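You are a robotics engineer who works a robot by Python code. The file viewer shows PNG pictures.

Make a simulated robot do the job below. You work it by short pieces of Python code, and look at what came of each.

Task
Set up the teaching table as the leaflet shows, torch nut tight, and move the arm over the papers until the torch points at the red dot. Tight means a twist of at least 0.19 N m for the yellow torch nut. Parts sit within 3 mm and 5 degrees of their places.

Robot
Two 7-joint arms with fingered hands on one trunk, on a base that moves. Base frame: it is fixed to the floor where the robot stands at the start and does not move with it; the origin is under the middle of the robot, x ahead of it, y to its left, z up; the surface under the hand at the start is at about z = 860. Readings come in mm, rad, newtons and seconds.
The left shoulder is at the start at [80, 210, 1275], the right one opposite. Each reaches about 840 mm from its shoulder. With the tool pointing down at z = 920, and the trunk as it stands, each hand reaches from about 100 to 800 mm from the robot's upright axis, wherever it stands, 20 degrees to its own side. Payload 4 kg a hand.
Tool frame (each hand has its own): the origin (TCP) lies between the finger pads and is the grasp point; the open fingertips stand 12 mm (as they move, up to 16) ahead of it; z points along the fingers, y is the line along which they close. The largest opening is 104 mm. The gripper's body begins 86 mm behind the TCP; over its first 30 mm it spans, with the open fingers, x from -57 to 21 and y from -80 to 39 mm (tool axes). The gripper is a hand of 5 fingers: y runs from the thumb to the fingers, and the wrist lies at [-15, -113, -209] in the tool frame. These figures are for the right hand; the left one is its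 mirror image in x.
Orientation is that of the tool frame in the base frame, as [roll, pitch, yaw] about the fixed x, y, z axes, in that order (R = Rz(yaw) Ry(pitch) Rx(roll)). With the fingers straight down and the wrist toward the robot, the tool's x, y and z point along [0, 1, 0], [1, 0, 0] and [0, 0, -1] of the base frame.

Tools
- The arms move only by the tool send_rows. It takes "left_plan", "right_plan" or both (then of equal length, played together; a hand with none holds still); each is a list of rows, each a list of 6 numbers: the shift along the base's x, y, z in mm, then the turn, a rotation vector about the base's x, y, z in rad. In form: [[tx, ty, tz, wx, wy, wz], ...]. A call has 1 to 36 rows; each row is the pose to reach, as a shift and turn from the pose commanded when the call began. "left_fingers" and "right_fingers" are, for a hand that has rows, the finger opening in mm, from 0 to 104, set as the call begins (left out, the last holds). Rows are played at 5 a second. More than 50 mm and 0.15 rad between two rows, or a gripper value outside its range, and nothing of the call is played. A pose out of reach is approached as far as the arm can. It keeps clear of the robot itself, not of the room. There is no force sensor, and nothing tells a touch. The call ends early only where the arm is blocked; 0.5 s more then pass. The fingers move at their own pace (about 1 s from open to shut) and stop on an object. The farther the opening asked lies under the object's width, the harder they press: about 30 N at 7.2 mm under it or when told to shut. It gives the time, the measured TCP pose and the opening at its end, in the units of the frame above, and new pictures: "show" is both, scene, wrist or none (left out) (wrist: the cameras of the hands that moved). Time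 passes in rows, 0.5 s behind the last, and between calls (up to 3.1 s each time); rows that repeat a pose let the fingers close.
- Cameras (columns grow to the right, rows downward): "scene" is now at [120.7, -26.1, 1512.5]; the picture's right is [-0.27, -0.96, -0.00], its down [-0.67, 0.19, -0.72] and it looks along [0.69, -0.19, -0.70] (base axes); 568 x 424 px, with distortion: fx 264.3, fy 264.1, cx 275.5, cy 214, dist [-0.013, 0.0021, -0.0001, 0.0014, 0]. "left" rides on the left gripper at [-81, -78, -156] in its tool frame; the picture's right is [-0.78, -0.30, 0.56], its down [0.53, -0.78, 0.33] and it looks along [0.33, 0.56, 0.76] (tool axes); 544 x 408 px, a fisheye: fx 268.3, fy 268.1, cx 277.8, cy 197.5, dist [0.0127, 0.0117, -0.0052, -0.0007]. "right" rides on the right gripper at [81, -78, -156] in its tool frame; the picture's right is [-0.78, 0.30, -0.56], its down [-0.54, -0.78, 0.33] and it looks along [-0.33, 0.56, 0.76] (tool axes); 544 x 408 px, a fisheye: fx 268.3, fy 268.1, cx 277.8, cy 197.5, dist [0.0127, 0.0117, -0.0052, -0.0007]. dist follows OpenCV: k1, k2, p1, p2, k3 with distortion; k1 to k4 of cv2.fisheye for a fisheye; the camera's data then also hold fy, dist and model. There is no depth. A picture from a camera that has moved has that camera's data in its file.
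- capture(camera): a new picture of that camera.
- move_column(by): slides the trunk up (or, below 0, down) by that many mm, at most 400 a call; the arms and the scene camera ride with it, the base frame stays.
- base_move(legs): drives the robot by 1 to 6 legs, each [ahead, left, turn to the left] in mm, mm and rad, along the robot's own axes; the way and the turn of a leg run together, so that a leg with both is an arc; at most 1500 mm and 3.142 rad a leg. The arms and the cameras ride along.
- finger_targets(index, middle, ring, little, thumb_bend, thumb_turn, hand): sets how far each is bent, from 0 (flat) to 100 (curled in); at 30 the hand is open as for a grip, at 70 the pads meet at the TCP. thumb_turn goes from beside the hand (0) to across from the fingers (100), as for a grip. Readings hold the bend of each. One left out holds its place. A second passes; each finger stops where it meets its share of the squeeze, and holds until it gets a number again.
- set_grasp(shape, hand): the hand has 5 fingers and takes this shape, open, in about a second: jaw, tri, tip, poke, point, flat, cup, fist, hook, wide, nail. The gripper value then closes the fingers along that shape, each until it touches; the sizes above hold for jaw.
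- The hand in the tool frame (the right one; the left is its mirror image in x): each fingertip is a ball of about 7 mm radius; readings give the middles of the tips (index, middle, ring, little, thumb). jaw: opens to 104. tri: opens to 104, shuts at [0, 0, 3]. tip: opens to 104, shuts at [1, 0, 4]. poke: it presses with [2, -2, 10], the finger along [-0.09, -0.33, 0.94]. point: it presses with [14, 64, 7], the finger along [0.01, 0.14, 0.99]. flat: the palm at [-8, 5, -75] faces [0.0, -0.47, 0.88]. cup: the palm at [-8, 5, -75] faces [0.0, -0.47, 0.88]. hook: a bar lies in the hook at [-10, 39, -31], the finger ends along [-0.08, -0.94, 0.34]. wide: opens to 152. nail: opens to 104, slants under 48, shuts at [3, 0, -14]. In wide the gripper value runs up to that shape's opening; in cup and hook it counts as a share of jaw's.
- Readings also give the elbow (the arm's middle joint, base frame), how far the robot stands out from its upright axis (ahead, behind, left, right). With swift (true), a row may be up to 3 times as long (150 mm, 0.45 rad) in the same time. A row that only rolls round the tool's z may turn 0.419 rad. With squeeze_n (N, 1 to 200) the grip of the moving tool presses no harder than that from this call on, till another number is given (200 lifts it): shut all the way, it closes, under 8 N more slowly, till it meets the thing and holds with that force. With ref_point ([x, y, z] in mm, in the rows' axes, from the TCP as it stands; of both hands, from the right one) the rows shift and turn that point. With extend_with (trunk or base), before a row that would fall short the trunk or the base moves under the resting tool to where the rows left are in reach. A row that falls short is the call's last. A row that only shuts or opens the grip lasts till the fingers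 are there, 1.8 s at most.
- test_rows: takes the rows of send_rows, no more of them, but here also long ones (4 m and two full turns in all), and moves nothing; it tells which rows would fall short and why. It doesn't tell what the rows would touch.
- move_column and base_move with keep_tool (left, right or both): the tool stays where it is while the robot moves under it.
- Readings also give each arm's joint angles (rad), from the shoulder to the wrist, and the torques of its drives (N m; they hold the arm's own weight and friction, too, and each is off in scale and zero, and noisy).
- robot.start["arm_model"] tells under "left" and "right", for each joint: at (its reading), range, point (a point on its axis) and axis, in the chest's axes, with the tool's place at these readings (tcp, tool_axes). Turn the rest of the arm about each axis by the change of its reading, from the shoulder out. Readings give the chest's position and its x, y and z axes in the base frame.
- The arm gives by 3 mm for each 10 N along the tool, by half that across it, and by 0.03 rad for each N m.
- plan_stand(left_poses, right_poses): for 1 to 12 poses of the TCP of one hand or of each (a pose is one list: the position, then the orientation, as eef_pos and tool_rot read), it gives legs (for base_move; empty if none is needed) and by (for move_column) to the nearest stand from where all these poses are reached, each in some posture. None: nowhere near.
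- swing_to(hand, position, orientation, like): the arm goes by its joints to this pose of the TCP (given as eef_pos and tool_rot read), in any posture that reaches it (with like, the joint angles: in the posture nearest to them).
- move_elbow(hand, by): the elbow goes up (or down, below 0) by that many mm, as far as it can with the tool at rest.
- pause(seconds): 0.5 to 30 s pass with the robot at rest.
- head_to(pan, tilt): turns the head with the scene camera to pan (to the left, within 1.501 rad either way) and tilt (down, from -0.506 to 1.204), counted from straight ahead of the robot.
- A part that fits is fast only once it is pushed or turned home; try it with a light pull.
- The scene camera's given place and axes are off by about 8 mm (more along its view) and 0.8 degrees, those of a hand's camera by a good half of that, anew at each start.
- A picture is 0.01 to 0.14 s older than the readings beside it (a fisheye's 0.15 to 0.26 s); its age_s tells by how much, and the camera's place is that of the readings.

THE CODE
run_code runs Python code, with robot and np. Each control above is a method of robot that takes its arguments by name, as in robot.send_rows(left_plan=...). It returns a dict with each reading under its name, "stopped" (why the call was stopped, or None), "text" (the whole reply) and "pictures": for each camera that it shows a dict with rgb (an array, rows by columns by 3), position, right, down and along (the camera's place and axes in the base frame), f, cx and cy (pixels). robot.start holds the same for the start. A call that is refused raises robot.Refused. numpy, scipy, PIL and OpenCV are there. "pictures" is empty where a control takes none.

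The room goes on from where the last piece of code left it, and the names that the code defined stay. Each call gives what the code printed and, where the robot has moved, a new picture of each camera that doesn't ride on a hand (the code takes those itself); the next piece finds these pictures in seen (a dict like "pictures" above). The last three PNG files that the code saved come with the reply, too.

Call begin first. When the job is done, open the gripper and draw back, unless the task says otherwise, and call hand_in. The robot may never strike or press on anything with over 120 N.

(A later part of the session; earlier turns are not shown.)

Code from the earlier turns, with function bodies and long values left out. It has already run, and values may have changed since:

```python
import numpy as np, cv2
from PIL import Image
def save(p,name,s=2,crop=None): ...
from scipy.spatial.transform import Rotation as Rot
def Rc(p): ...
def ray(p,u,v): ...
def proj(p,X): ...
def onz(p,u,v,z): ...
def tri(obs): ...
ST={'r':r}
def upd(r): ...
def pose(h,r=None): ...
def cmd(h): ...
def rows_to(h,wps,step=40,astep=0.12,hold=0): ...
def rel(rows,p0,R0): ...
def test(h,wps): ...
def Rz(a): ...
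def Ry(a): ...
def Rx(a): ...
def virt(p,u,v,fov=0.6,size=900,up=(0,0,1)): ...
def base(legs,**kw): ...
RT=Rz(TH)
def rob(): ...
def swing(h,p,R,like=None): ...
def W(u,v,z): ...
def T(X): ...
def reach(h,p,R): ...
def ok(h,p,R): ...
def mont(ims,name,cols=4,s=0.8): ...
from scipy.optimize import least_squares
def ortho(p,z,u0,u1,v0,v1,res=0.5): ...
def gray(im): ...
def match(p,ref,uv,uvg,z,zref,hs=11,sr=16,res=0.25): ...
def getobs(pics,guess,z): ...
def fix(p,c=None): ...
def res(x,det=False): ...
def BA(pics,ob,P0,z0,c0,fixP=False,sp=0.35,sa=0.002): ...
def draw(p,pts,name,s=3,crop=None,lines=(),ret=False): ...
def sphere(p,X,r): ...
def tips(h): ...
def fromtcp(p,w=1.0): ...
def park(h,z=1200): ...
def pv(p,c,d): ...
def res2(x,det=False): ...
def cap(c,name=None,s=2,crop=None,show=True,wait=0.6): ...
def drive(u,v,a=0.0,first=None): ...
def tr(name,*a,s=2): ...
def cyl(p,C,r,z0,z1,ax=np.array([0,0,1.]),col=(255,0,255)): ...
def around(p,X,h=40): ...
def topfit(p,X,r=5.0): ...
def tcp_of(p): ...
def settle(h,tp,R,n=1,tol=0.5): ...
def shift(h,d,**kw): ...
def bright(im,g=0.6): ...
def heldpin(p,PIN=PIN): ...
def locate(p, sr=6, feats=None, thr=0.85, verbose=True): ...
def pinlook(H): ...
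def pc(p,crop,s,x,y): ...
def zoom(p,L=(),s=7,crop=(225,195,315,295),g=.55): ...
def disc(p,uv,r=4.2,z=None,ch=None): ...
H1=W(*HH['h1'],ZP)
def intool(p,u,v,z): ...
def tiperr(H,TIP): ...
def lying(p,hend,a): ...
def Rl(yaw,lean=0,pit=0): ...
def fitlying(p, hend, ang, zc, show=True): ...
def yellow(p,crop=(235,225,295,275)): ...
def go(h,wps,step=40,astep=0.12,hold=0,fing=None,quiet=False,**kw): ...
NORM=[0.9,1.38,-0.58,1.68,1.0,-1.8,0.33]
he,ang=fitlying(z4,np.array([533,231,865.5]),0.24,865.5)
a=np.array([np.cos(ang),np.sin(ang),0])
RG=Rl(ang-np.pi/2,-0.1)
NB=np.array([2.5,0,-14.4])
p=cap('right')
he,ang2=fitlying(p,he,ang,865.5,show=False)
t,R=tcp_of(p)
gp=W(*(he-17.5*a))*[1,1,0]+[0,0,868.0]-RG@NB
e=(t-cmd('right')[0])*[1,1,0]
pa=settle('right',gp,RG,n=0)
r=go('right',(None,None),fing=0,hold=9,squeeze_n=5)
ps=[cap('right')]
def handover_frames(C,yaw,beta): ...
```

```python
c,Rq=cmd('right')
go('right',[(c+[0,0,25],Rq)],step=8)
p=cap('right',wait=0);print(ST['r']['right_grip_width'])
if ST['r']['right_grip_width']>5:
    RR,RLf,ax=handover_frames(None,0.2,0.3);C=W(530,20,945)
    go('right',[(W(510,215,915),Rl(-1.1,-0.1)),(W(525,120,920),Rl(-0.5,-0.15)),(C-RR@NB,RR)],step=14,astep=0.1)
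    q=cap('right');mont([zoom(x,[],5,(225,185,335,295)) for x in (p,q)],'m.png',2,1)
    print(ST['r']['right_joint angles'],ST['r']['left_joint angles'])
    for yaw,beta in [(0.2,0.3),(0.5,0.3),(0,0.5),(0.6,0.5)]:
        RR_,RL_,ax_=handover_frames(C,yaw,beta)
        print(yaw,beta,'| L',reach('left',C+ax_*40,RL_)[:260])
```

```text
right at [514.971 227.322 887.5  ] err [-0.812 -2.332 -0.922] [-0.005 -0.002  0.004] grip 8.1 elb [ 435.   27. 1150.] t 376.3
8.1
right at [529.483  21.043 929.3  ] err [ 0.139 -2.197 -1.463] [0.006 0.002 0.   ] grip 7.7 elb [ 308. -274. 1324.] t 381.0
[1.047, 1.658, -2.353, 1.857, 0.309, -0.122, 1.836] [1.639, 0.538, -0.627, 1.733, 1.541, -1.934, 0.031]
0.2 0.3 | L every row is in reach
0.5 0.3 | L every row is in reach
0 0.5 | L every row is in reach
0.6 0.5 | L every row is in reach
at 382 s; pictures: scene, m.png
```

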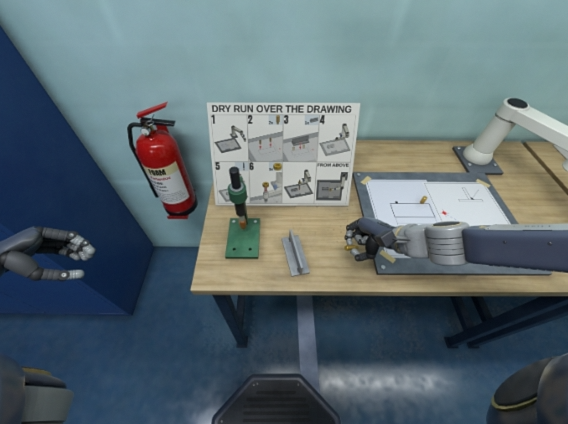

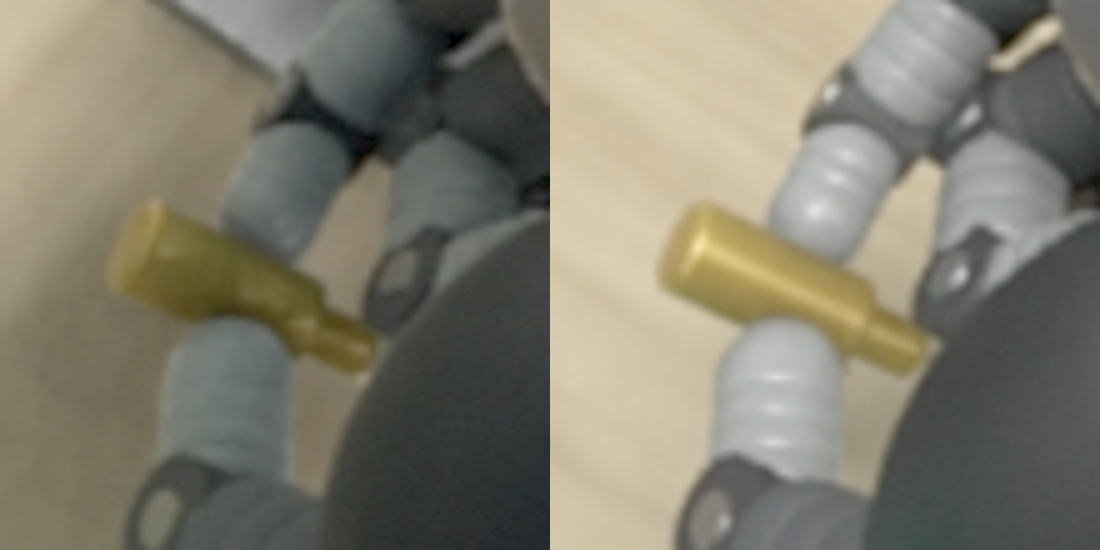

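```python
def clear_torch(h,wps):
    m=1e9
    for p,R in rows_to(h,wps,15,0.06):
        sx=1 if h=='right' else -1
        for q,r_ in [((81*sx,-78,-156),32),((-15*sx,-113,-209),55),((-15*sx,-60,-140),50),((-20*sx,10,-85),45),((-20*sx,30,-30),35),((0,-30,-40),30)]:
            X=T(p+R@np.array(q,float));dz=max(0,X[2]-1110)
            m=min(m,np.sqrt((X[0]-628)**2+(X[1]-297)**2+dz**2)-r_-25)
    return m
upd(robot.set_grasp(shape='tri',hand='left'))
wp=[(W(400,330,1050),Rl(0.1,1.2)),(W(440,180,1010),RLf),(C+ax*62,RLf)]
print(clear_torch('left',wp))
go('left',wp,fing=28,step=35,astep=0.14,squeeze_n=10)
pl=cap('left','hl',2);pr=cap('right','hr',2,wait=0);print(ST['r']['right_grip_width'],ST['r']['left_joint angles'])
hc=C+ax*17.5
mont([draw(q,[],'',12,around(q,C,32),cyl(q,hc,6,0,25.3,-ax),ret=True) for q in (pl,pr)],'m.png',2,1)
print(around(pl,C,32),around(pr,C,32))
```

```text
35.35676932251677
left at [518.033  74.632 962.3  ] err [-0.2   -3.418 -1.022] [0.001 0.003 0.001] grip 29.2 elb [ 177.  186. 1088.] t 387.8
7.7 [1.698, -0.867, -1.663, 1.641, -0.246, -1.621, 1.7]
(np.int64(281), np.int64(224), np.int64(345), np.int64(288)) (np.int64(240), np.int64(206), np.int64(304), np.int64(270))
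at 388 s; pictures: scene, hl.png, hr.png, m.png
```

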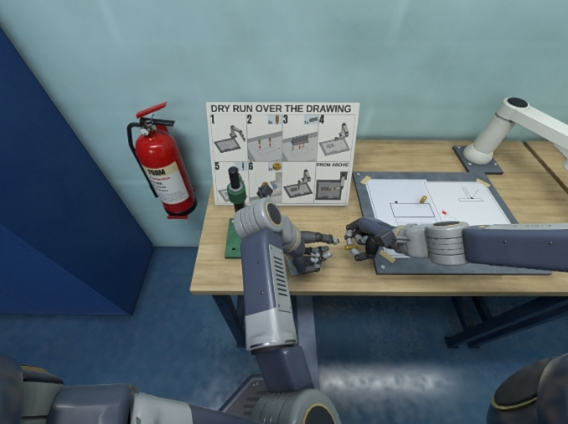

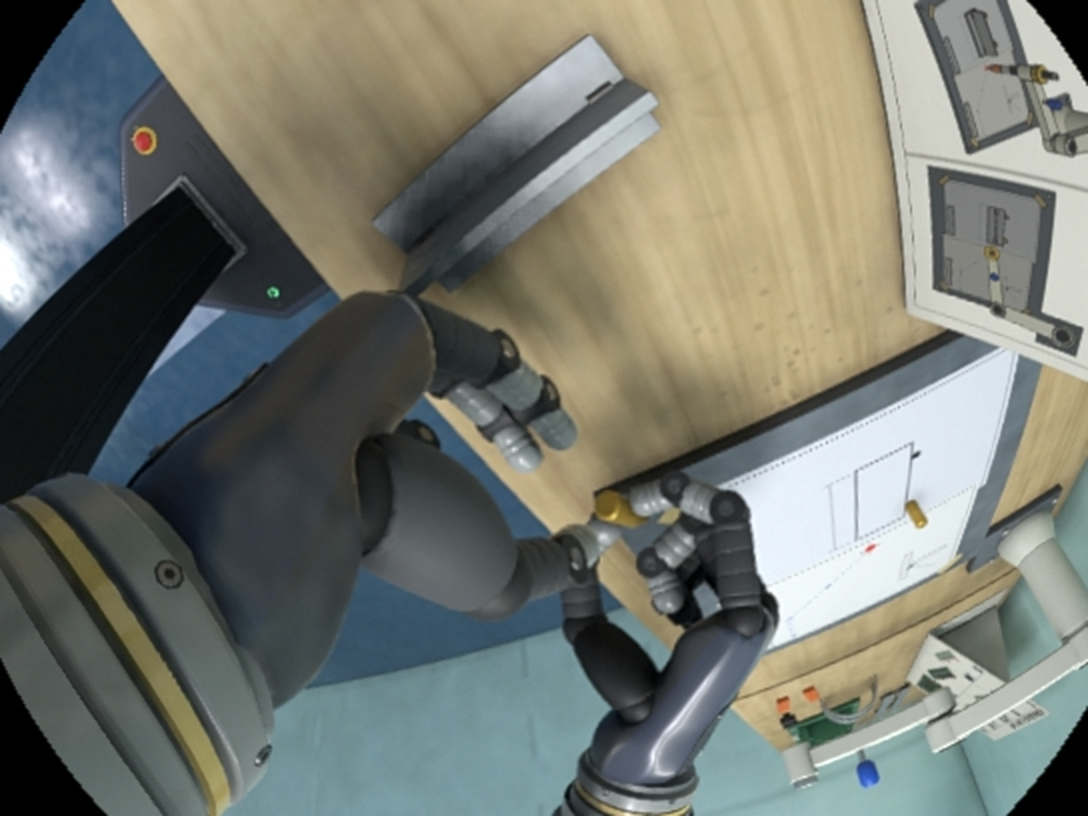

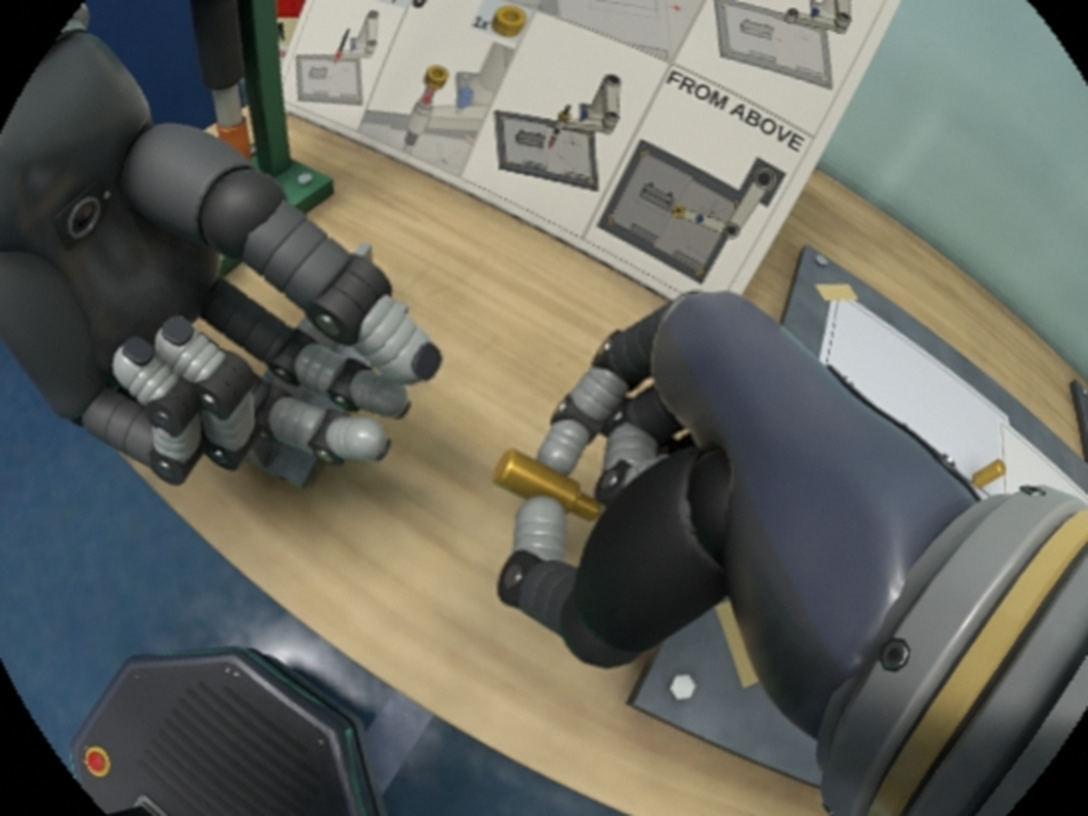

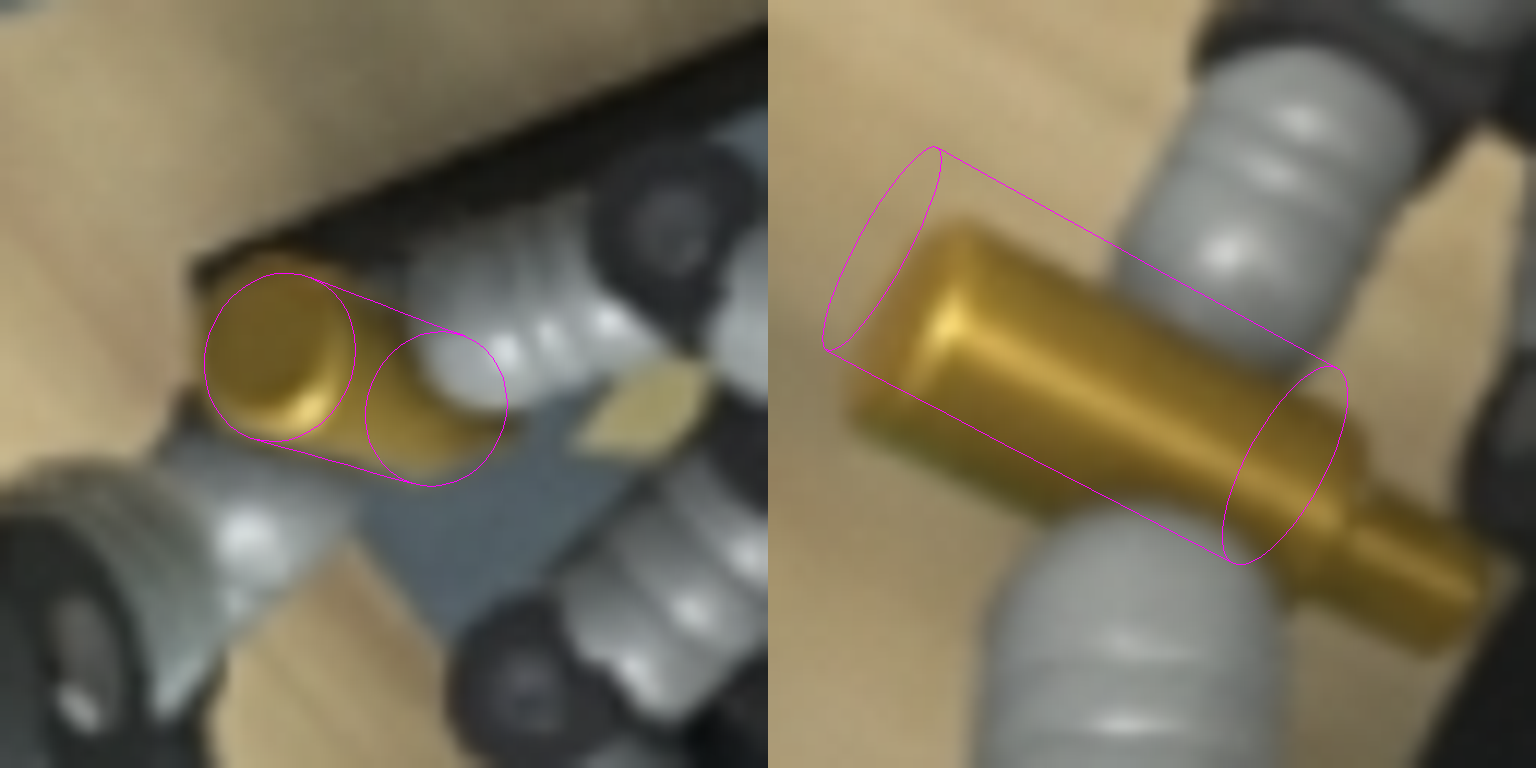

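```python
def fitaxis(X0,ax0,pts,sil):
    # X0 end point, ax0 direction; pts: (p,u,v,s); sil:(p,u,v,r)
    b1=np.cross(ax0,[.1,.2,1]);b1/=np.linalg.norm(b1);b2=np.cross(ax0,b1)
    def un(x):
        a=ax0+x[3]*b1+x[4]*b2;return X0+x[:3],a/np.linalg.norm(a)
    def f(x):
        X,a=un(x);e=[]
        for p,u,v,s in pts:
            d=ray(p,u,v);q=X+a*s-p['position'];e+=list(q-d*(q@d))
        for p,u,v,r in sil:
            d=ray(p,u,v);n=np.cross(d,a);n/=np.linalg.norm(n);e.append(abs((X-p['position'])@n)-r)
        return np.r_[e,x[3:]*2]
    s=least_squares(f,np.zeros(5));print('res',s.fun.round(1));return un(s.x)
cl_=around(pl,C,32);cr_=around(pr,C,32)
L_=lambda x,y:pc(pl,cl_,12,x,y);R_=lambda x,y:pc(pr,cr_,12,x-768,y)
X,a_=fitaxis(hc,-ax,[(*L_(278,341),0),(*R_(903,318),0),(*R_(1425,590),33)],[(*L_(330,458),6),(*L_(410,478),6),(*L_(340,265),6),(*L_(395,293),6),(*R_(1010,232),6),(*R_(1300,395),6),(*R_(900,452),6),(*R_(1030,522),6)])
tl,Rl_=tcp_of(pl);tr_,Rr_=tcp_of(pr)
print('in left',(X-tl)@Rl_,a_@Rl_,'in right',(X-tr_)@Rr_,a_@Rr_)
print('right tips s',[(x-X)@a_ for x in pr['tips'][[0,4]]],[(x-X)@Rl_ for x in pr['tips'][[0,4]]])
mont([draw(q,[],'',12,around(q,C,32),cyl(q,X,6,0,25.3,a_)+cyl(q,X,4,25.3,37,a_)+[sphere(q,x,7) for x in pr['tips'][[0,4]]],ret=True) for q in (pl,pr)],'m.png',2,1)
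```

```text
res [-0.2  0.3 -0.4  0.2 -0.1  0.1  0.  -0.   0.   0.7 -0.   0.6  0.6  0.5  0.3  0.5  0.6  0.1 -0.1]
in left [ 0.915  2.82  45.154] [ 0.019 -0.043  0.999] in right [ 19.905  -0.889 -10.159] [-0.989 -0.021 -0.148]
right tips s [np.float64(15.751888286935921), np.float64(17.47338916630359)] [array([-11.44 ,  -1.754,  15.915]), array([12.558, -2.395, 17.147])]
at 388 s; pictures: m.png
```

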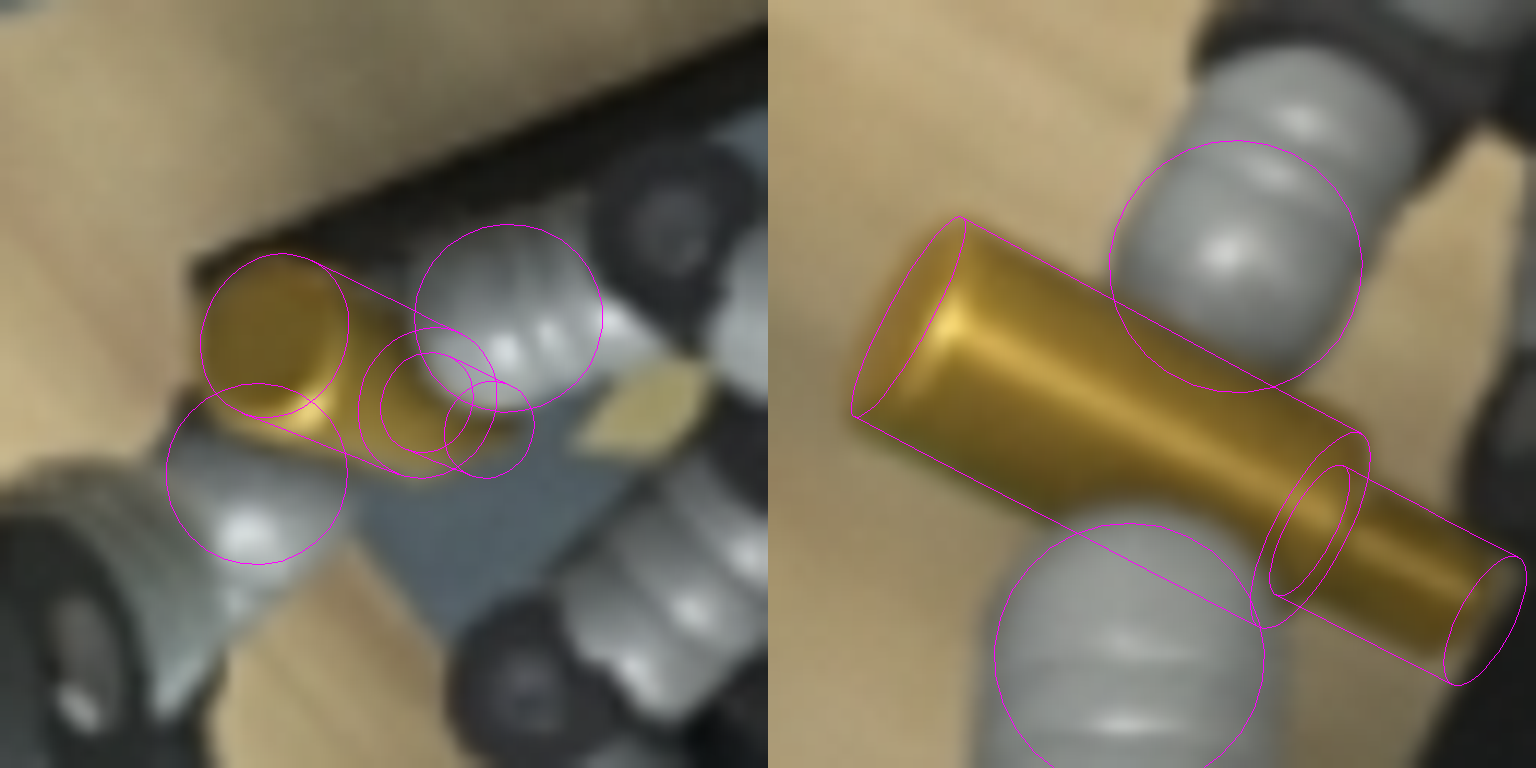

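```python
def align(z0,z1):
    v=np.cross(z0,z1);return Rot.from_rotvec(v/np.linalg.norm(v)*np.arcsin(np.linalg.norm(v))).as_matrix()
dR=align(Rl_[:,2],a_);Rt=dR@Rl_
tt=X-Rt@[0,0.9,-2.6]
c,Rq=cmd('left');off=c-tl
go('left',[(tt+off-a_*20,dR@Rq),(tt+off,dR@Rq)],step=7)
pl=cap('left');pr=cap('right',wait=0)
tl,Rl_=tcp_of(pl);print('head end in left',(X-tl)@Rl_,ST['r']['right_grip_width'])
mont([draw(q,[],'',8,around(q,X,50),cyl(q,X,6,0,25.3,a_)+[sphere(q,x,7) for x in pl['tips'][[0,1,4]]],ret=True) for q in (pl,pr)],'m.png',2,1)
```

```text
left at [526.81   31.542 945.4  ] err [ 0.679 -2.188 -1.986] [ 0.006 -0.     0.002] grip 29.2 elb [ 180.  184. 1088.] t 390.1
head end in left [ 0.144  0.151 -1.606] 7.6
at 391 s; pictures: scene, m.png
```

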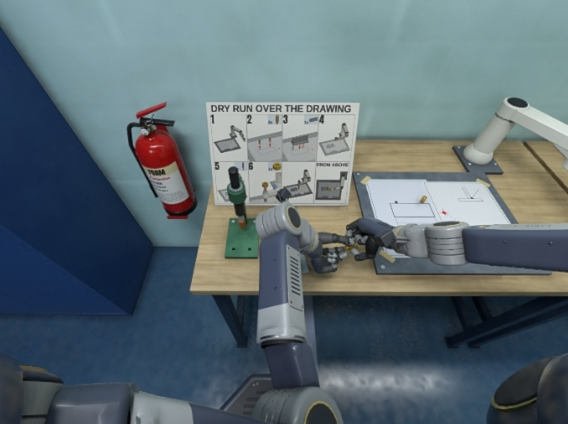

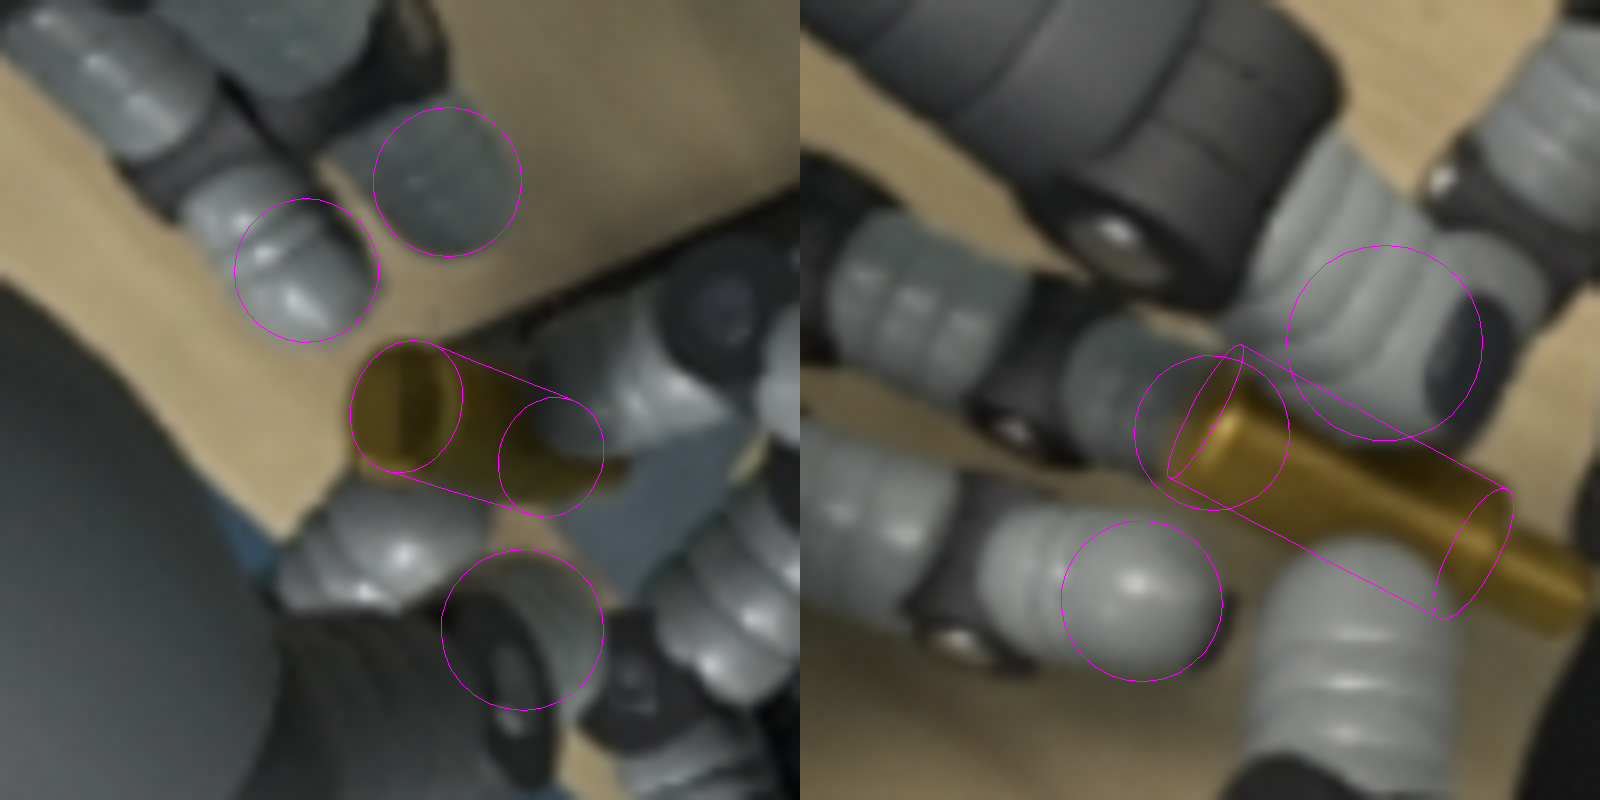

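```python
c,Rq=cmd('left');go('left',(c+a_*1.0,Rq),quiet=True)
r=go('left',(None,None),fing=6,hold=9,squeeze_n=8);print(r['left_fingertips'],r['right_grip_width'])
pl=cap('left',wait=1);pr=cap('right',wait=0);print(ST['r']['left_fingertips'],ST['r']['left_grip_width'],ST['r']['right_grip_width'])
tl,Rl_=tcp_of(pl);print('head end in left',(X-tl)@Rl_)
mont([bright(draw(q,[],'',8,around(q,X,50),cyl(q,X,6,0,25.3,a_),ret=True),.7) for q in (pl,pr)],'m.png',2,1)
```

```text
left at [527.662  30.585 946.6  ] err [ 1.359 -2.194 -0.529] [ 0.006  0.001 -0.001] grip 6.0 elb [ 180.  184. 1088.] t 394.7
[[-9.3, 8.8, 4.1], [8.6, 8.6, 3.9], [24.8, -4.2, -64.0], [35.9, -5.9, -68.5], [-0.4, -12.2, 3.1]] 7.7
[[-9.3, 8.8, 4.1], [8.6, 8.6, 3.9], [25.3, -5.8, -60.4], [36.9, -6.4, -67.3], [-0.4, -12.2, 3.1]] 6.8 7.7
head end in left [ 0.748  1.105 -3.318]
at 396 s; pictures: scene, m.png
```

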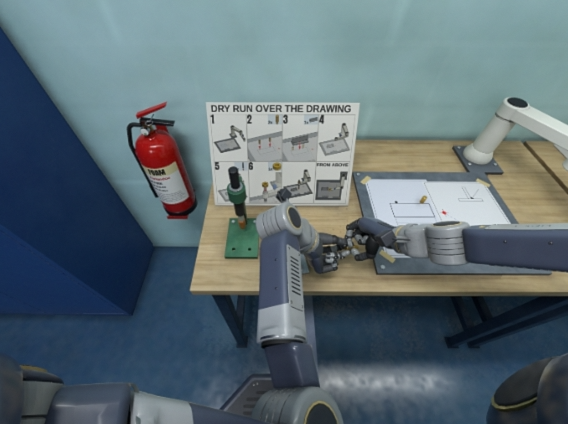

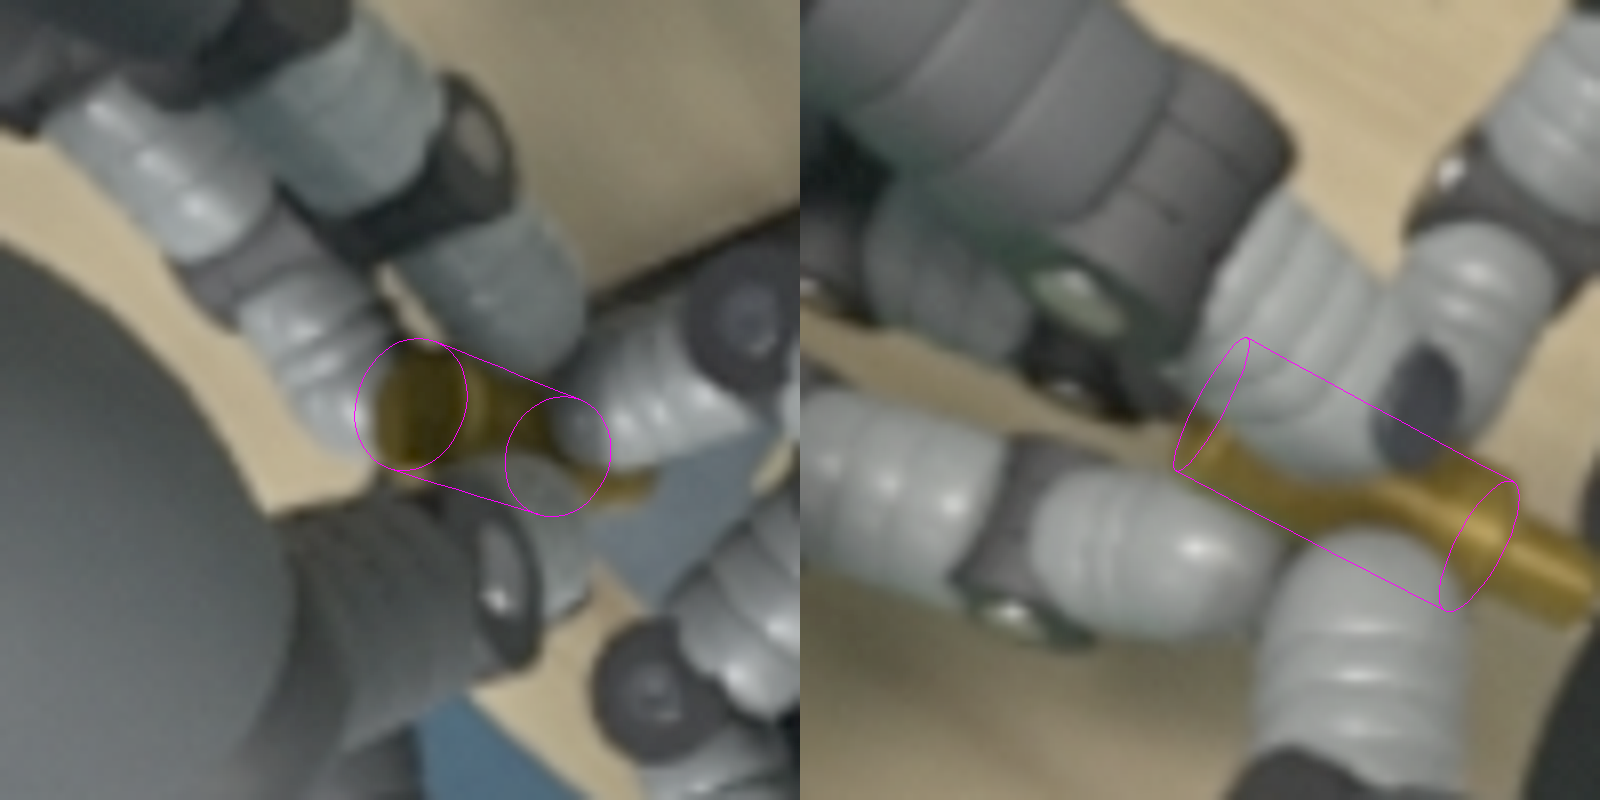

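```python
r=go('right',(None,None),fing=26,hold=5)
p0=cap('left',wait=0)
c,Rq=cmd('right');go('right',(c+a_*40,Rq),step=8)
pl=cap('left',wait=1.5);pr=cap('right',wait=0);print(ST['r']['left_fingertips'],ST['r']['left_grip_width'])
cl_=around(pl,X+a_*15,40);cr_=around(pr,X+a_*15,40);print(cl_,cr_)
mont([bright(draw(q,[],'',10,cc,cyl(q,X,6,0,25.3,a_),ret=True),.7) for q,cc in ((pl,cl_),(pr,cr_))],'m.png',2,1)
```

```text
right at [529.281  19.86  928.7  ] err [-0.063 -3.379 -2.063] [ 0.007  0.002 -0.002] grip 27.2 elb [ 303. -269. 1324.] t 398.2
right at [536.468 -17.684 919.2  ] err [ 0.277 -2.872 -1.305] [ 0.007  0.002 -0.002] grip 27.2 elb [ 294. -278. 1327.] t 400.4
[[-8.9, 7.8, 4.5], [9.2, 8.2, 5.0], [24.4, -7.3, -60.6], [36.1, -7.6, -65.3], [-0.6, -12.4, 2.8]] 6.8
(np.int64(242), np.int64(205), np.int64(322), np.int64(285)) (np.int64(178), np.int64(173), np.int64(258), np.int64(253))
at 402 s; pictures: scene, m.png
```

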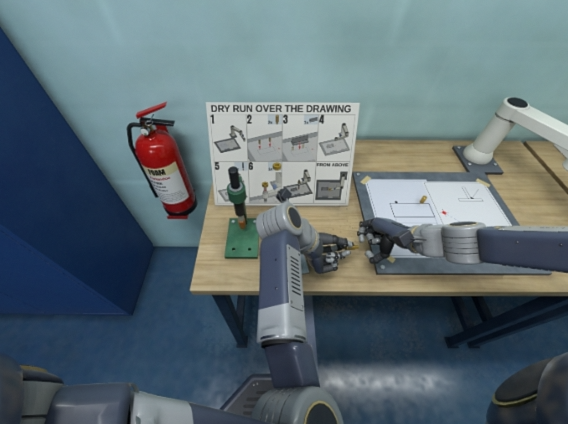

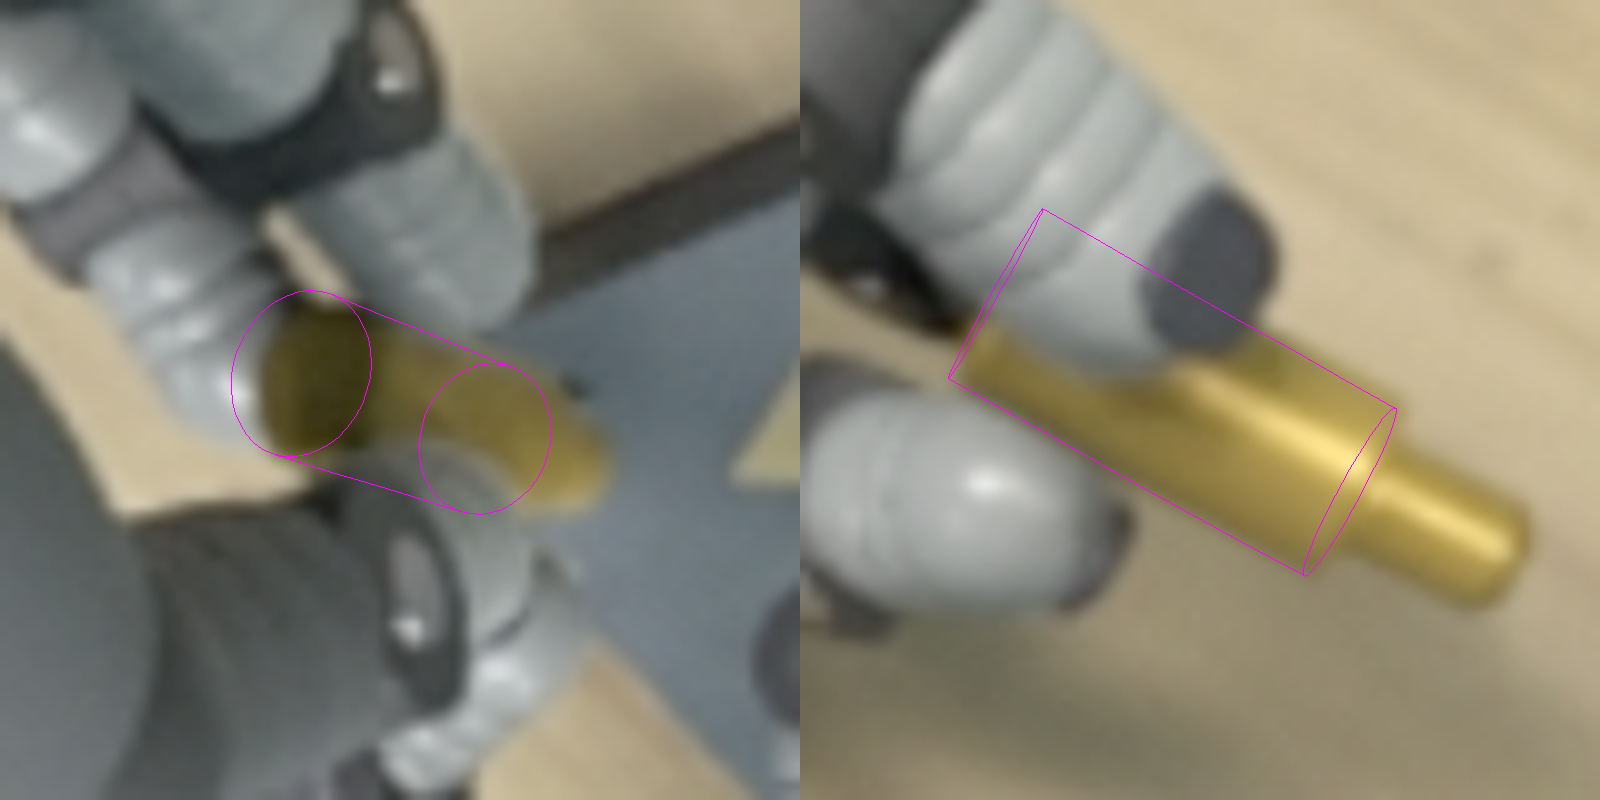

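```python
L_=lambda x,y:pc(pl,cl_,10,x,y);R_=lambda x,y:pc(pr,cr_,10,x-800,y)
X2,a2=fitaxis(X,a_,[(*L_(320,388),0),(*L_(560,462),33),(*R_(1465,545),33),(*R_(1365,495),25.3)],[(*L_(400,322),6),(*L_(500,358),6),(*R_(1280,335),6),(*R_(1385,395),6),(*R_(1000,400),6),(*R_(1300,568),6)])
tl,Rl_=tcp_of(pl);HE=(X2-tl)@Rl_;AX=a2@Rl_;print(HE,AX)
def heldL(p,HE,AX):
    t,R=tcp_of(p);return cyl(p,t+R@HE,6,0,25.3,R@AX)+cyl(p,t+R@HE,4,25.3,35,R@AX,(0,255,255))
im0=zoom(pl,heldL(pl,HE,AX),8,(242,205,322,285))
c,Rq=cmd('right');go('right',[(c+a_*60+[0,0,40],Rq),(W(500,-200,1100),Rl(0.3))],step=35)
RV=Rl(-1.2)
print(reach('left',W(540,30,935),RV))
if ok('left',W(540,30,935),RV):
    go('left',(W(540,30,935),RV),astep=0.1)
    p=cap('left');print(ST['r']['left_joint angles'])
    mont([im0,zoom(p,heldL(p,HE,AX),8,(242,205,322,285))],'m.png',2,1)
```

```text
res [-0.3  0.3 -0.3 -0.8  0.4 -0.5  0.3 -0.6 -0.   0.4 -0.1  0.1  0.2  0.2 -0.2 -0.3  0.1  0.3 -0.   0. ]
[ 0.541  0.463 -2.499] [-0.01   0.011  1.   ]
FELL SHORT ["right hand out of reach, approached as far as the arm can: row 5 (row 5: the arm would meet the robot's body; short by 10.0 mm and 0.017 rad)"] [ 525.498 -134.3   1013.5  ] [1.475, 1.822, -2.053, 1.803, -0.949, 0.435, 2.836]
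Traceback (most recent call last):
  File "code69", line 8, in <module>
    c,Rq=cmd('right');go('right',[(c+a_*60+[0,0,40],Rq),(W(500,-200,1100),Rl(0.3))],step=35)
                      ~~^^^^^^^^^^^^^^^^^^^^^^^^^^^^^^^^^^^^^^^^^^^^^^^^^^^^^^^^^^^^^^^^^^^^
  File "code55", line 18, in go
    print('FELL SHORT',msg,T(p),r[h+'_joint angles']); CMD.pop(h); raise RuntimeError('short')
                                                                   ^^^^^^^^^^^^^^^^^^^^^^^^^^^
RuntimeError: short
at 405 s; pictures: scene
```

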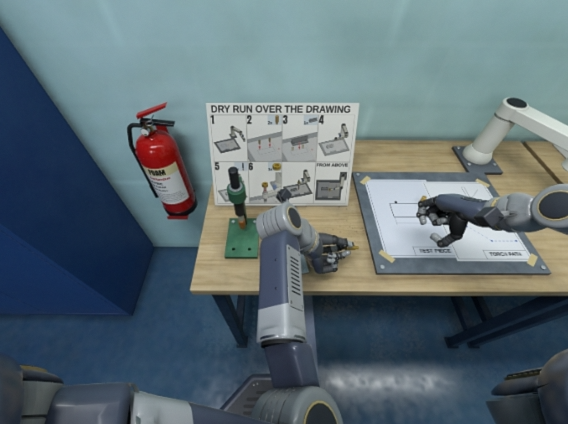

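```python
RV=Rl(-1.2)
print(reach('left',W(540,40,935),RV))
go('left',(W(540,40,935),RV),astep=0.1)
p=cap('left');print(ST['r']['left_joint angles'])
mont([im0,zoom(p,heldL(p,HE,AX),8,(242,205,322,285))],'m.png',2,1)
swing('right',W(450,-200,1150),Rl(0.2),like=NORM)
```

```text
left hand would fall short: row 1 (row 1: joint 1 at its end (1 is at the shoulder); short by 13.0 mm and 1.868 rad; another posture of the arm reaches the last pose; with extend_with the robot looks for a place from which the rows are in reach)
FELL SHORT ['left hand out of reach, approached as far as the arm can: row 13 (row 13: joint 1, 2 at its end (1 is at the shoulder); short by 2.0 mm and 0.105 rad)'] [530.217  32.482 942.1  ] [1.855, -1.162, -1.494, 1.339, -0.576, -1.361, 0.353]
Traceback (most recent call last):
  File "code70", line 4, in <module>
    go('left',(W(540,40,935),RV),astep=0.1)
    ~~^^^^^^^^^^^^^^^^^^^^^^^^^^^^^^^^^^^^^
  File "code55", line 18, in go
    print('FELL SHORT',msg,T(p),r[h+'_joint angles']); CMD.pop(h); raise RuntimeError('short')
                                                                   ^^^^^^^^^^^^^^^^^^^^^^^^^^^
RuntimeError: short
at 408 s; pictures: scene
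```

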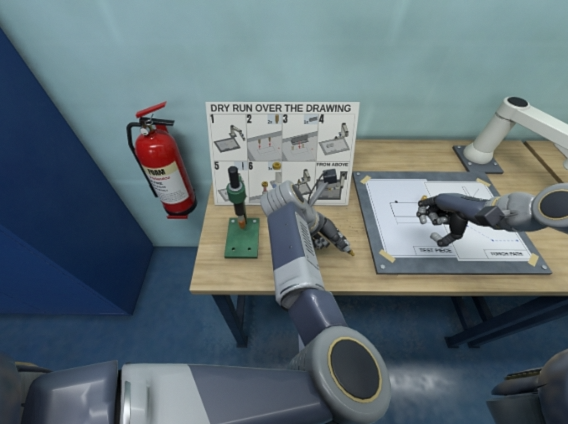

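```python
def path_ok(h,wps,verbose=True):
    if isinstance(wps,tuple): wps=[wps]
    rows=rows_to(h,wps,100,0.3)
    t=robot.test_rows(**{h+'_plan':rel(rows,*cmd(h))})
    l=t['text'].split('\n')[0]
    if verbose: print(len(rows),l[:230])
    return l.startswith('every')
t,R=pose('left');print(T(t),(RT.T@R).T,T(ST['r']['left_elbow']),ST['r']['left_grip_width'])
P0=W(530,60,950)
for yaw in (-0.6,-0.2,0.2,0.6,1.0):
    print(yaw,end=' ');path_ok('left',(P0,Rl(yaw)))
for yaw in (-0.6,0):
    print('via',yaw,end=' ');path_ok('left',[(W(520,130,970),RLf),(W(520,130,970),Rl(0.1,1.0)),(W(520,130,970),Rl(yaw))])
```

```text
[530.217  32.482 942.1  ] [[-0.503  0.679 -0.535]
 [ 0.762  0.058 -0.645]
 [-0.407 -0.732 -0.547]] [ 225.39   144.347 1162.5  ] 4.6
-0.6 5 every row is in reach
-0.2 4 every row is in reach
0.2 4 every row is in reach
0.6 4 every row is in reach
1.0 4 every row is in reach
via -0.6 16 every row is in reach
via 0 15 every row is in reach
at 408 s; pictures: scene
```

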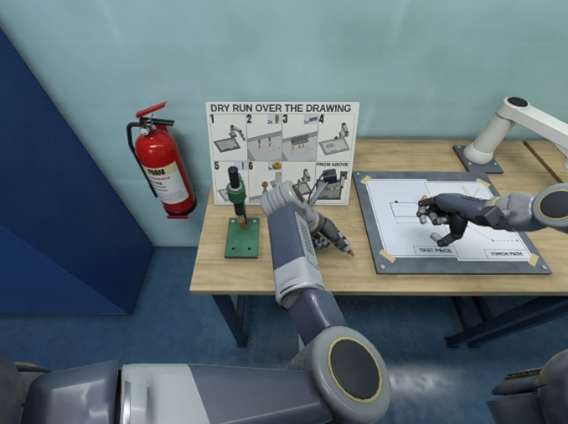

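```python
_go=go
def go(h,wps,check=True,**kw):
    w=[wps] if isinstance(wps,tuple) else wps
    if check and w[0][0] is not None:
        c,R=cmd(h)
        if max(np.linalg.norm(np.array(p)-c) for p,_ in w)>40 or max(Rot.from_matrix(Q@R.T).magnitude() for _,Q in w)>0.15:
            if not path_ok(h,w,False): path_ok(h,w); raise RuntimeError('path not in reach; nothing moved')
    return _go(h,wps,**kw)
go('left',(W(530,60,940),Rl(-0.1)),astep=0.1)
p=cap('left');print(ST['r']['left_joint angles'])
mont([im0,zoom(p,heldL(p,HE,AX),8,(242,205,322,285))],'m.png',2,1)
swing('right',W(420,-190,1150),Rl(0.2),like=NORM)
```

```text
left at [529.442  61.83  939.1  ] err [-0.558  1.83  -0.9  ] [-0.002  0.001 -0.004] grip 4.6 elb [ 144.  192. 1078.] t 410.1
[1.546, -0.848, -1.977, 1.417, -0.976, -1.148, 0.333]
right [539.8, -667.2, 1149.7] [1.735, 1.122, -0.845, 2.07, 1.489, -1.751, -0.068] [249.4, -792.1, 1140.8] t 414.6
at 415 s; pictures: scene, m.png
```

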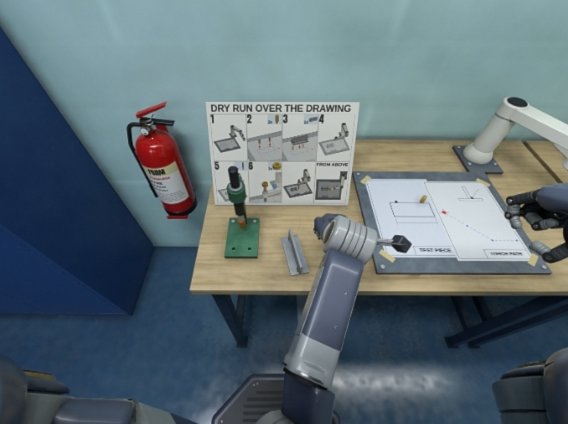

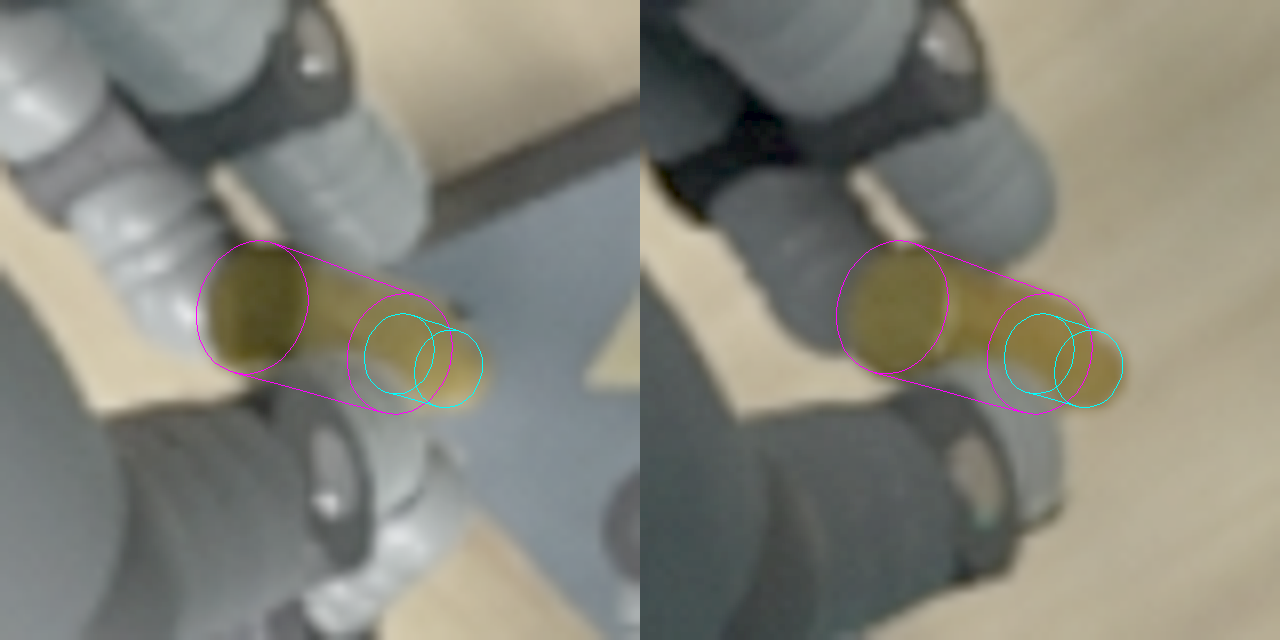

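```python
drive(150,-150)
RV=Rl(-0.1)
def Rpin(R0):
    return align(R0@AX,np.array([0,0,-1.]))@R0
RV=Rpin(RV);TIPL=HE+33*AX
go('left',[(H1-RV@TIPL+[0,0,40],RV),(H1-RV@TIPL+[0,0,12],RV)],step=20)
def tiperr(H,TIP,h='left'):
    p=locate(cap(h),verbose=True);t,R=tcp_of(p);e=(t+R@TIP-H)@RT;print('ball-hole',e,'tilt',((R@AX)@RT)[:2],'grip',ST['r'][h+'_grip_width']);return p,e
p,e=tiperr(H1,TIPL)
Image.fromarray(zoom(p,heldL(p,HE,AX)+cyl(p,H1,4.2,0,0,col=(0,255,0)),12,(242,205,332,285),.8)).save('c.png');save(p,'w.png',2)
```

```text
base [264.8, -674.2, 0.174] out [492.0, 270.0, 285.0, 536.0] t 417.3
T [ 147.383 -149.925    0.   ]
3 left hand would fall short: row 2, 3 (row 2: joint 1, 2 at its end (1 is at the shoulder); short by 44.0 mm and 0.0 rad; another posture of the arm reaches the last pose; with extend_with the robot looks for a place from which the
Traceback (most recent call last):
  File "code73", line 7, in <module>
    go('left',[(H1-RV@TIPL+[0,0,40],RV),(H1-RV@TIPL+[0,0,12],RV)],step=20)
    ~~^^^^^^^^^^^^^^^^^^^^^^^^^^^^^^^^^^^^^^^^^^^^^^^^^^^^^^^^^^^^^^^^^^^^
  File "code72", line 8, in go
    if not path_ok(h,w,False): path_ok(h,w); raise RuntimeError('path not in reach; nothing moved')
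                                             ^^^^^^^^^^^^^^^^^^^^^^^^^^^^^^^^^^^^^^^^^^^^^^^^^^^^^^
RuntimeError: path not in reach; nothing moved
at 417 s; pictures: scene
```

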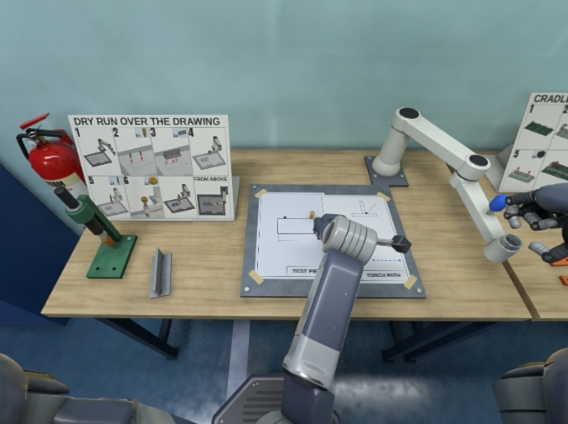

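```python
goal=(H1-RV@TIPL+[0,0,12],RV)
for via in [(520,80,950),(500,130,960),(480,50,950),(600,0,950)]:
    for yw in (-0.1,-0.6):
        print(via,yw,end=' ');path_ok('left',[(W(*via),Rl(yw)),(W(650,-130,950),Rl(yw)),(goal[0],Rl(yw))])
```

```text
(520, 80, 950) -0.1 9 every row is in reach
(520, 80, 950) -0.6 9 every row is in reach
(500, 130, 960) -0.1 11 every row is in reach
(500, 130, 960) -0.6 11 every row is in reach
(480, 50, 950) -0.1 9 every row is in reach
(480, 50, 950) -0.6 9 every row is in reach
(600, 0, 950) -0.1 7 left hand would fall short: row 7 (row 7: joint 1, 2 at its end (1 is at the shoulder); short by 53.0 mm and 0.0 rad; another posture of the arm reaches the last pose; with extend_with the robot looks for a place from which the ro
(600, 0, 950) -0.6 7 left hand would fall short: row 3, 4, 5, 6, 7 (row 3: joint 1 at its end (1 is at the shoulder); short by 50.0 mm and 0.087 rad; another posture of the arm reaches the last pose; with extend_with the robot looks for a place from w
at 417 s; pictures: scene
```

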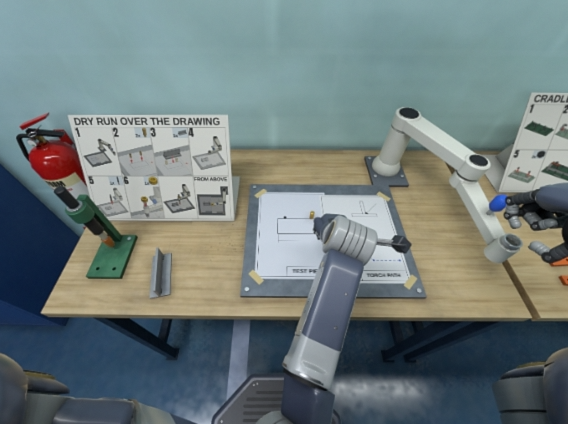

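```python
go('left',[(W(515,80,945),RV)],step=25);print(ST['r']['left_joint angles'])
go('left',[(W(650,-130,945),RV),(H1-RV@TIPL+[0,0,35],RV)],step=25)
go('left',(H1-RV@TIPL+[0,0,12],RV),step=8);print(ST['r']['left_joint angles'])
def tiperr(H,TIP,h='left'):
    p=locate(cap(h),verbose=True);t,R=tcp_of(p);e=(t+R@TIP-H)@RT;print('ball-hole',e,'tilt',((R@AX)@RT)[:2],'grip',ST['r'][h+'_grip_width']);return p,e
p,e=tiperr(H1,TIPL)
Image.fromarray(zoom(p,heldL(p,HE,AX)+cyl(p,H1,4.2,0,0,col=(0,255,0)),12,(242,205,332,285),.8)).save('c.png');save(p,'w.png',2)
```

```text
left at [516.285  77.466 944.4  ] err [ 1.285 -2.534 -0.6  ] [-0.001  0.001  0.002] grip 4.6 elb [185. -27. 995.] t 421.0
[1.264, -0.272, -0.909, 2.25, 0.089, -1.517, -0.522]
left at [ 735.383 -182.489  936.   ] err [ 1.914 -5.081 -0.949] [0.001 0.002 0.   ] grip 4.6 elb [ 454.   82. 1081.] t 424.3
left at [ 735.394 -179.447  911.4  ] err [ 1.925 -2.039 -2.549] [0.001 0.002 0.   ] grip 4.6 elb [ 446.   83. 1074.] t 425.2
[0.014, 0.852, -1.009, 1.171, 0.23, -1.241, 0.831]
locate ['red', 'c2', 'c3', 'c4', 'weld'] d [-0.015 -0.771 -0.141] [0.    0.    0.001] res 0.08
ball-hole [ 2.311 -3.036 10.601] tilt [-0.001  0.   ] grip 4.6
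at 426 s; pictures: scene, c.png, w.png
```

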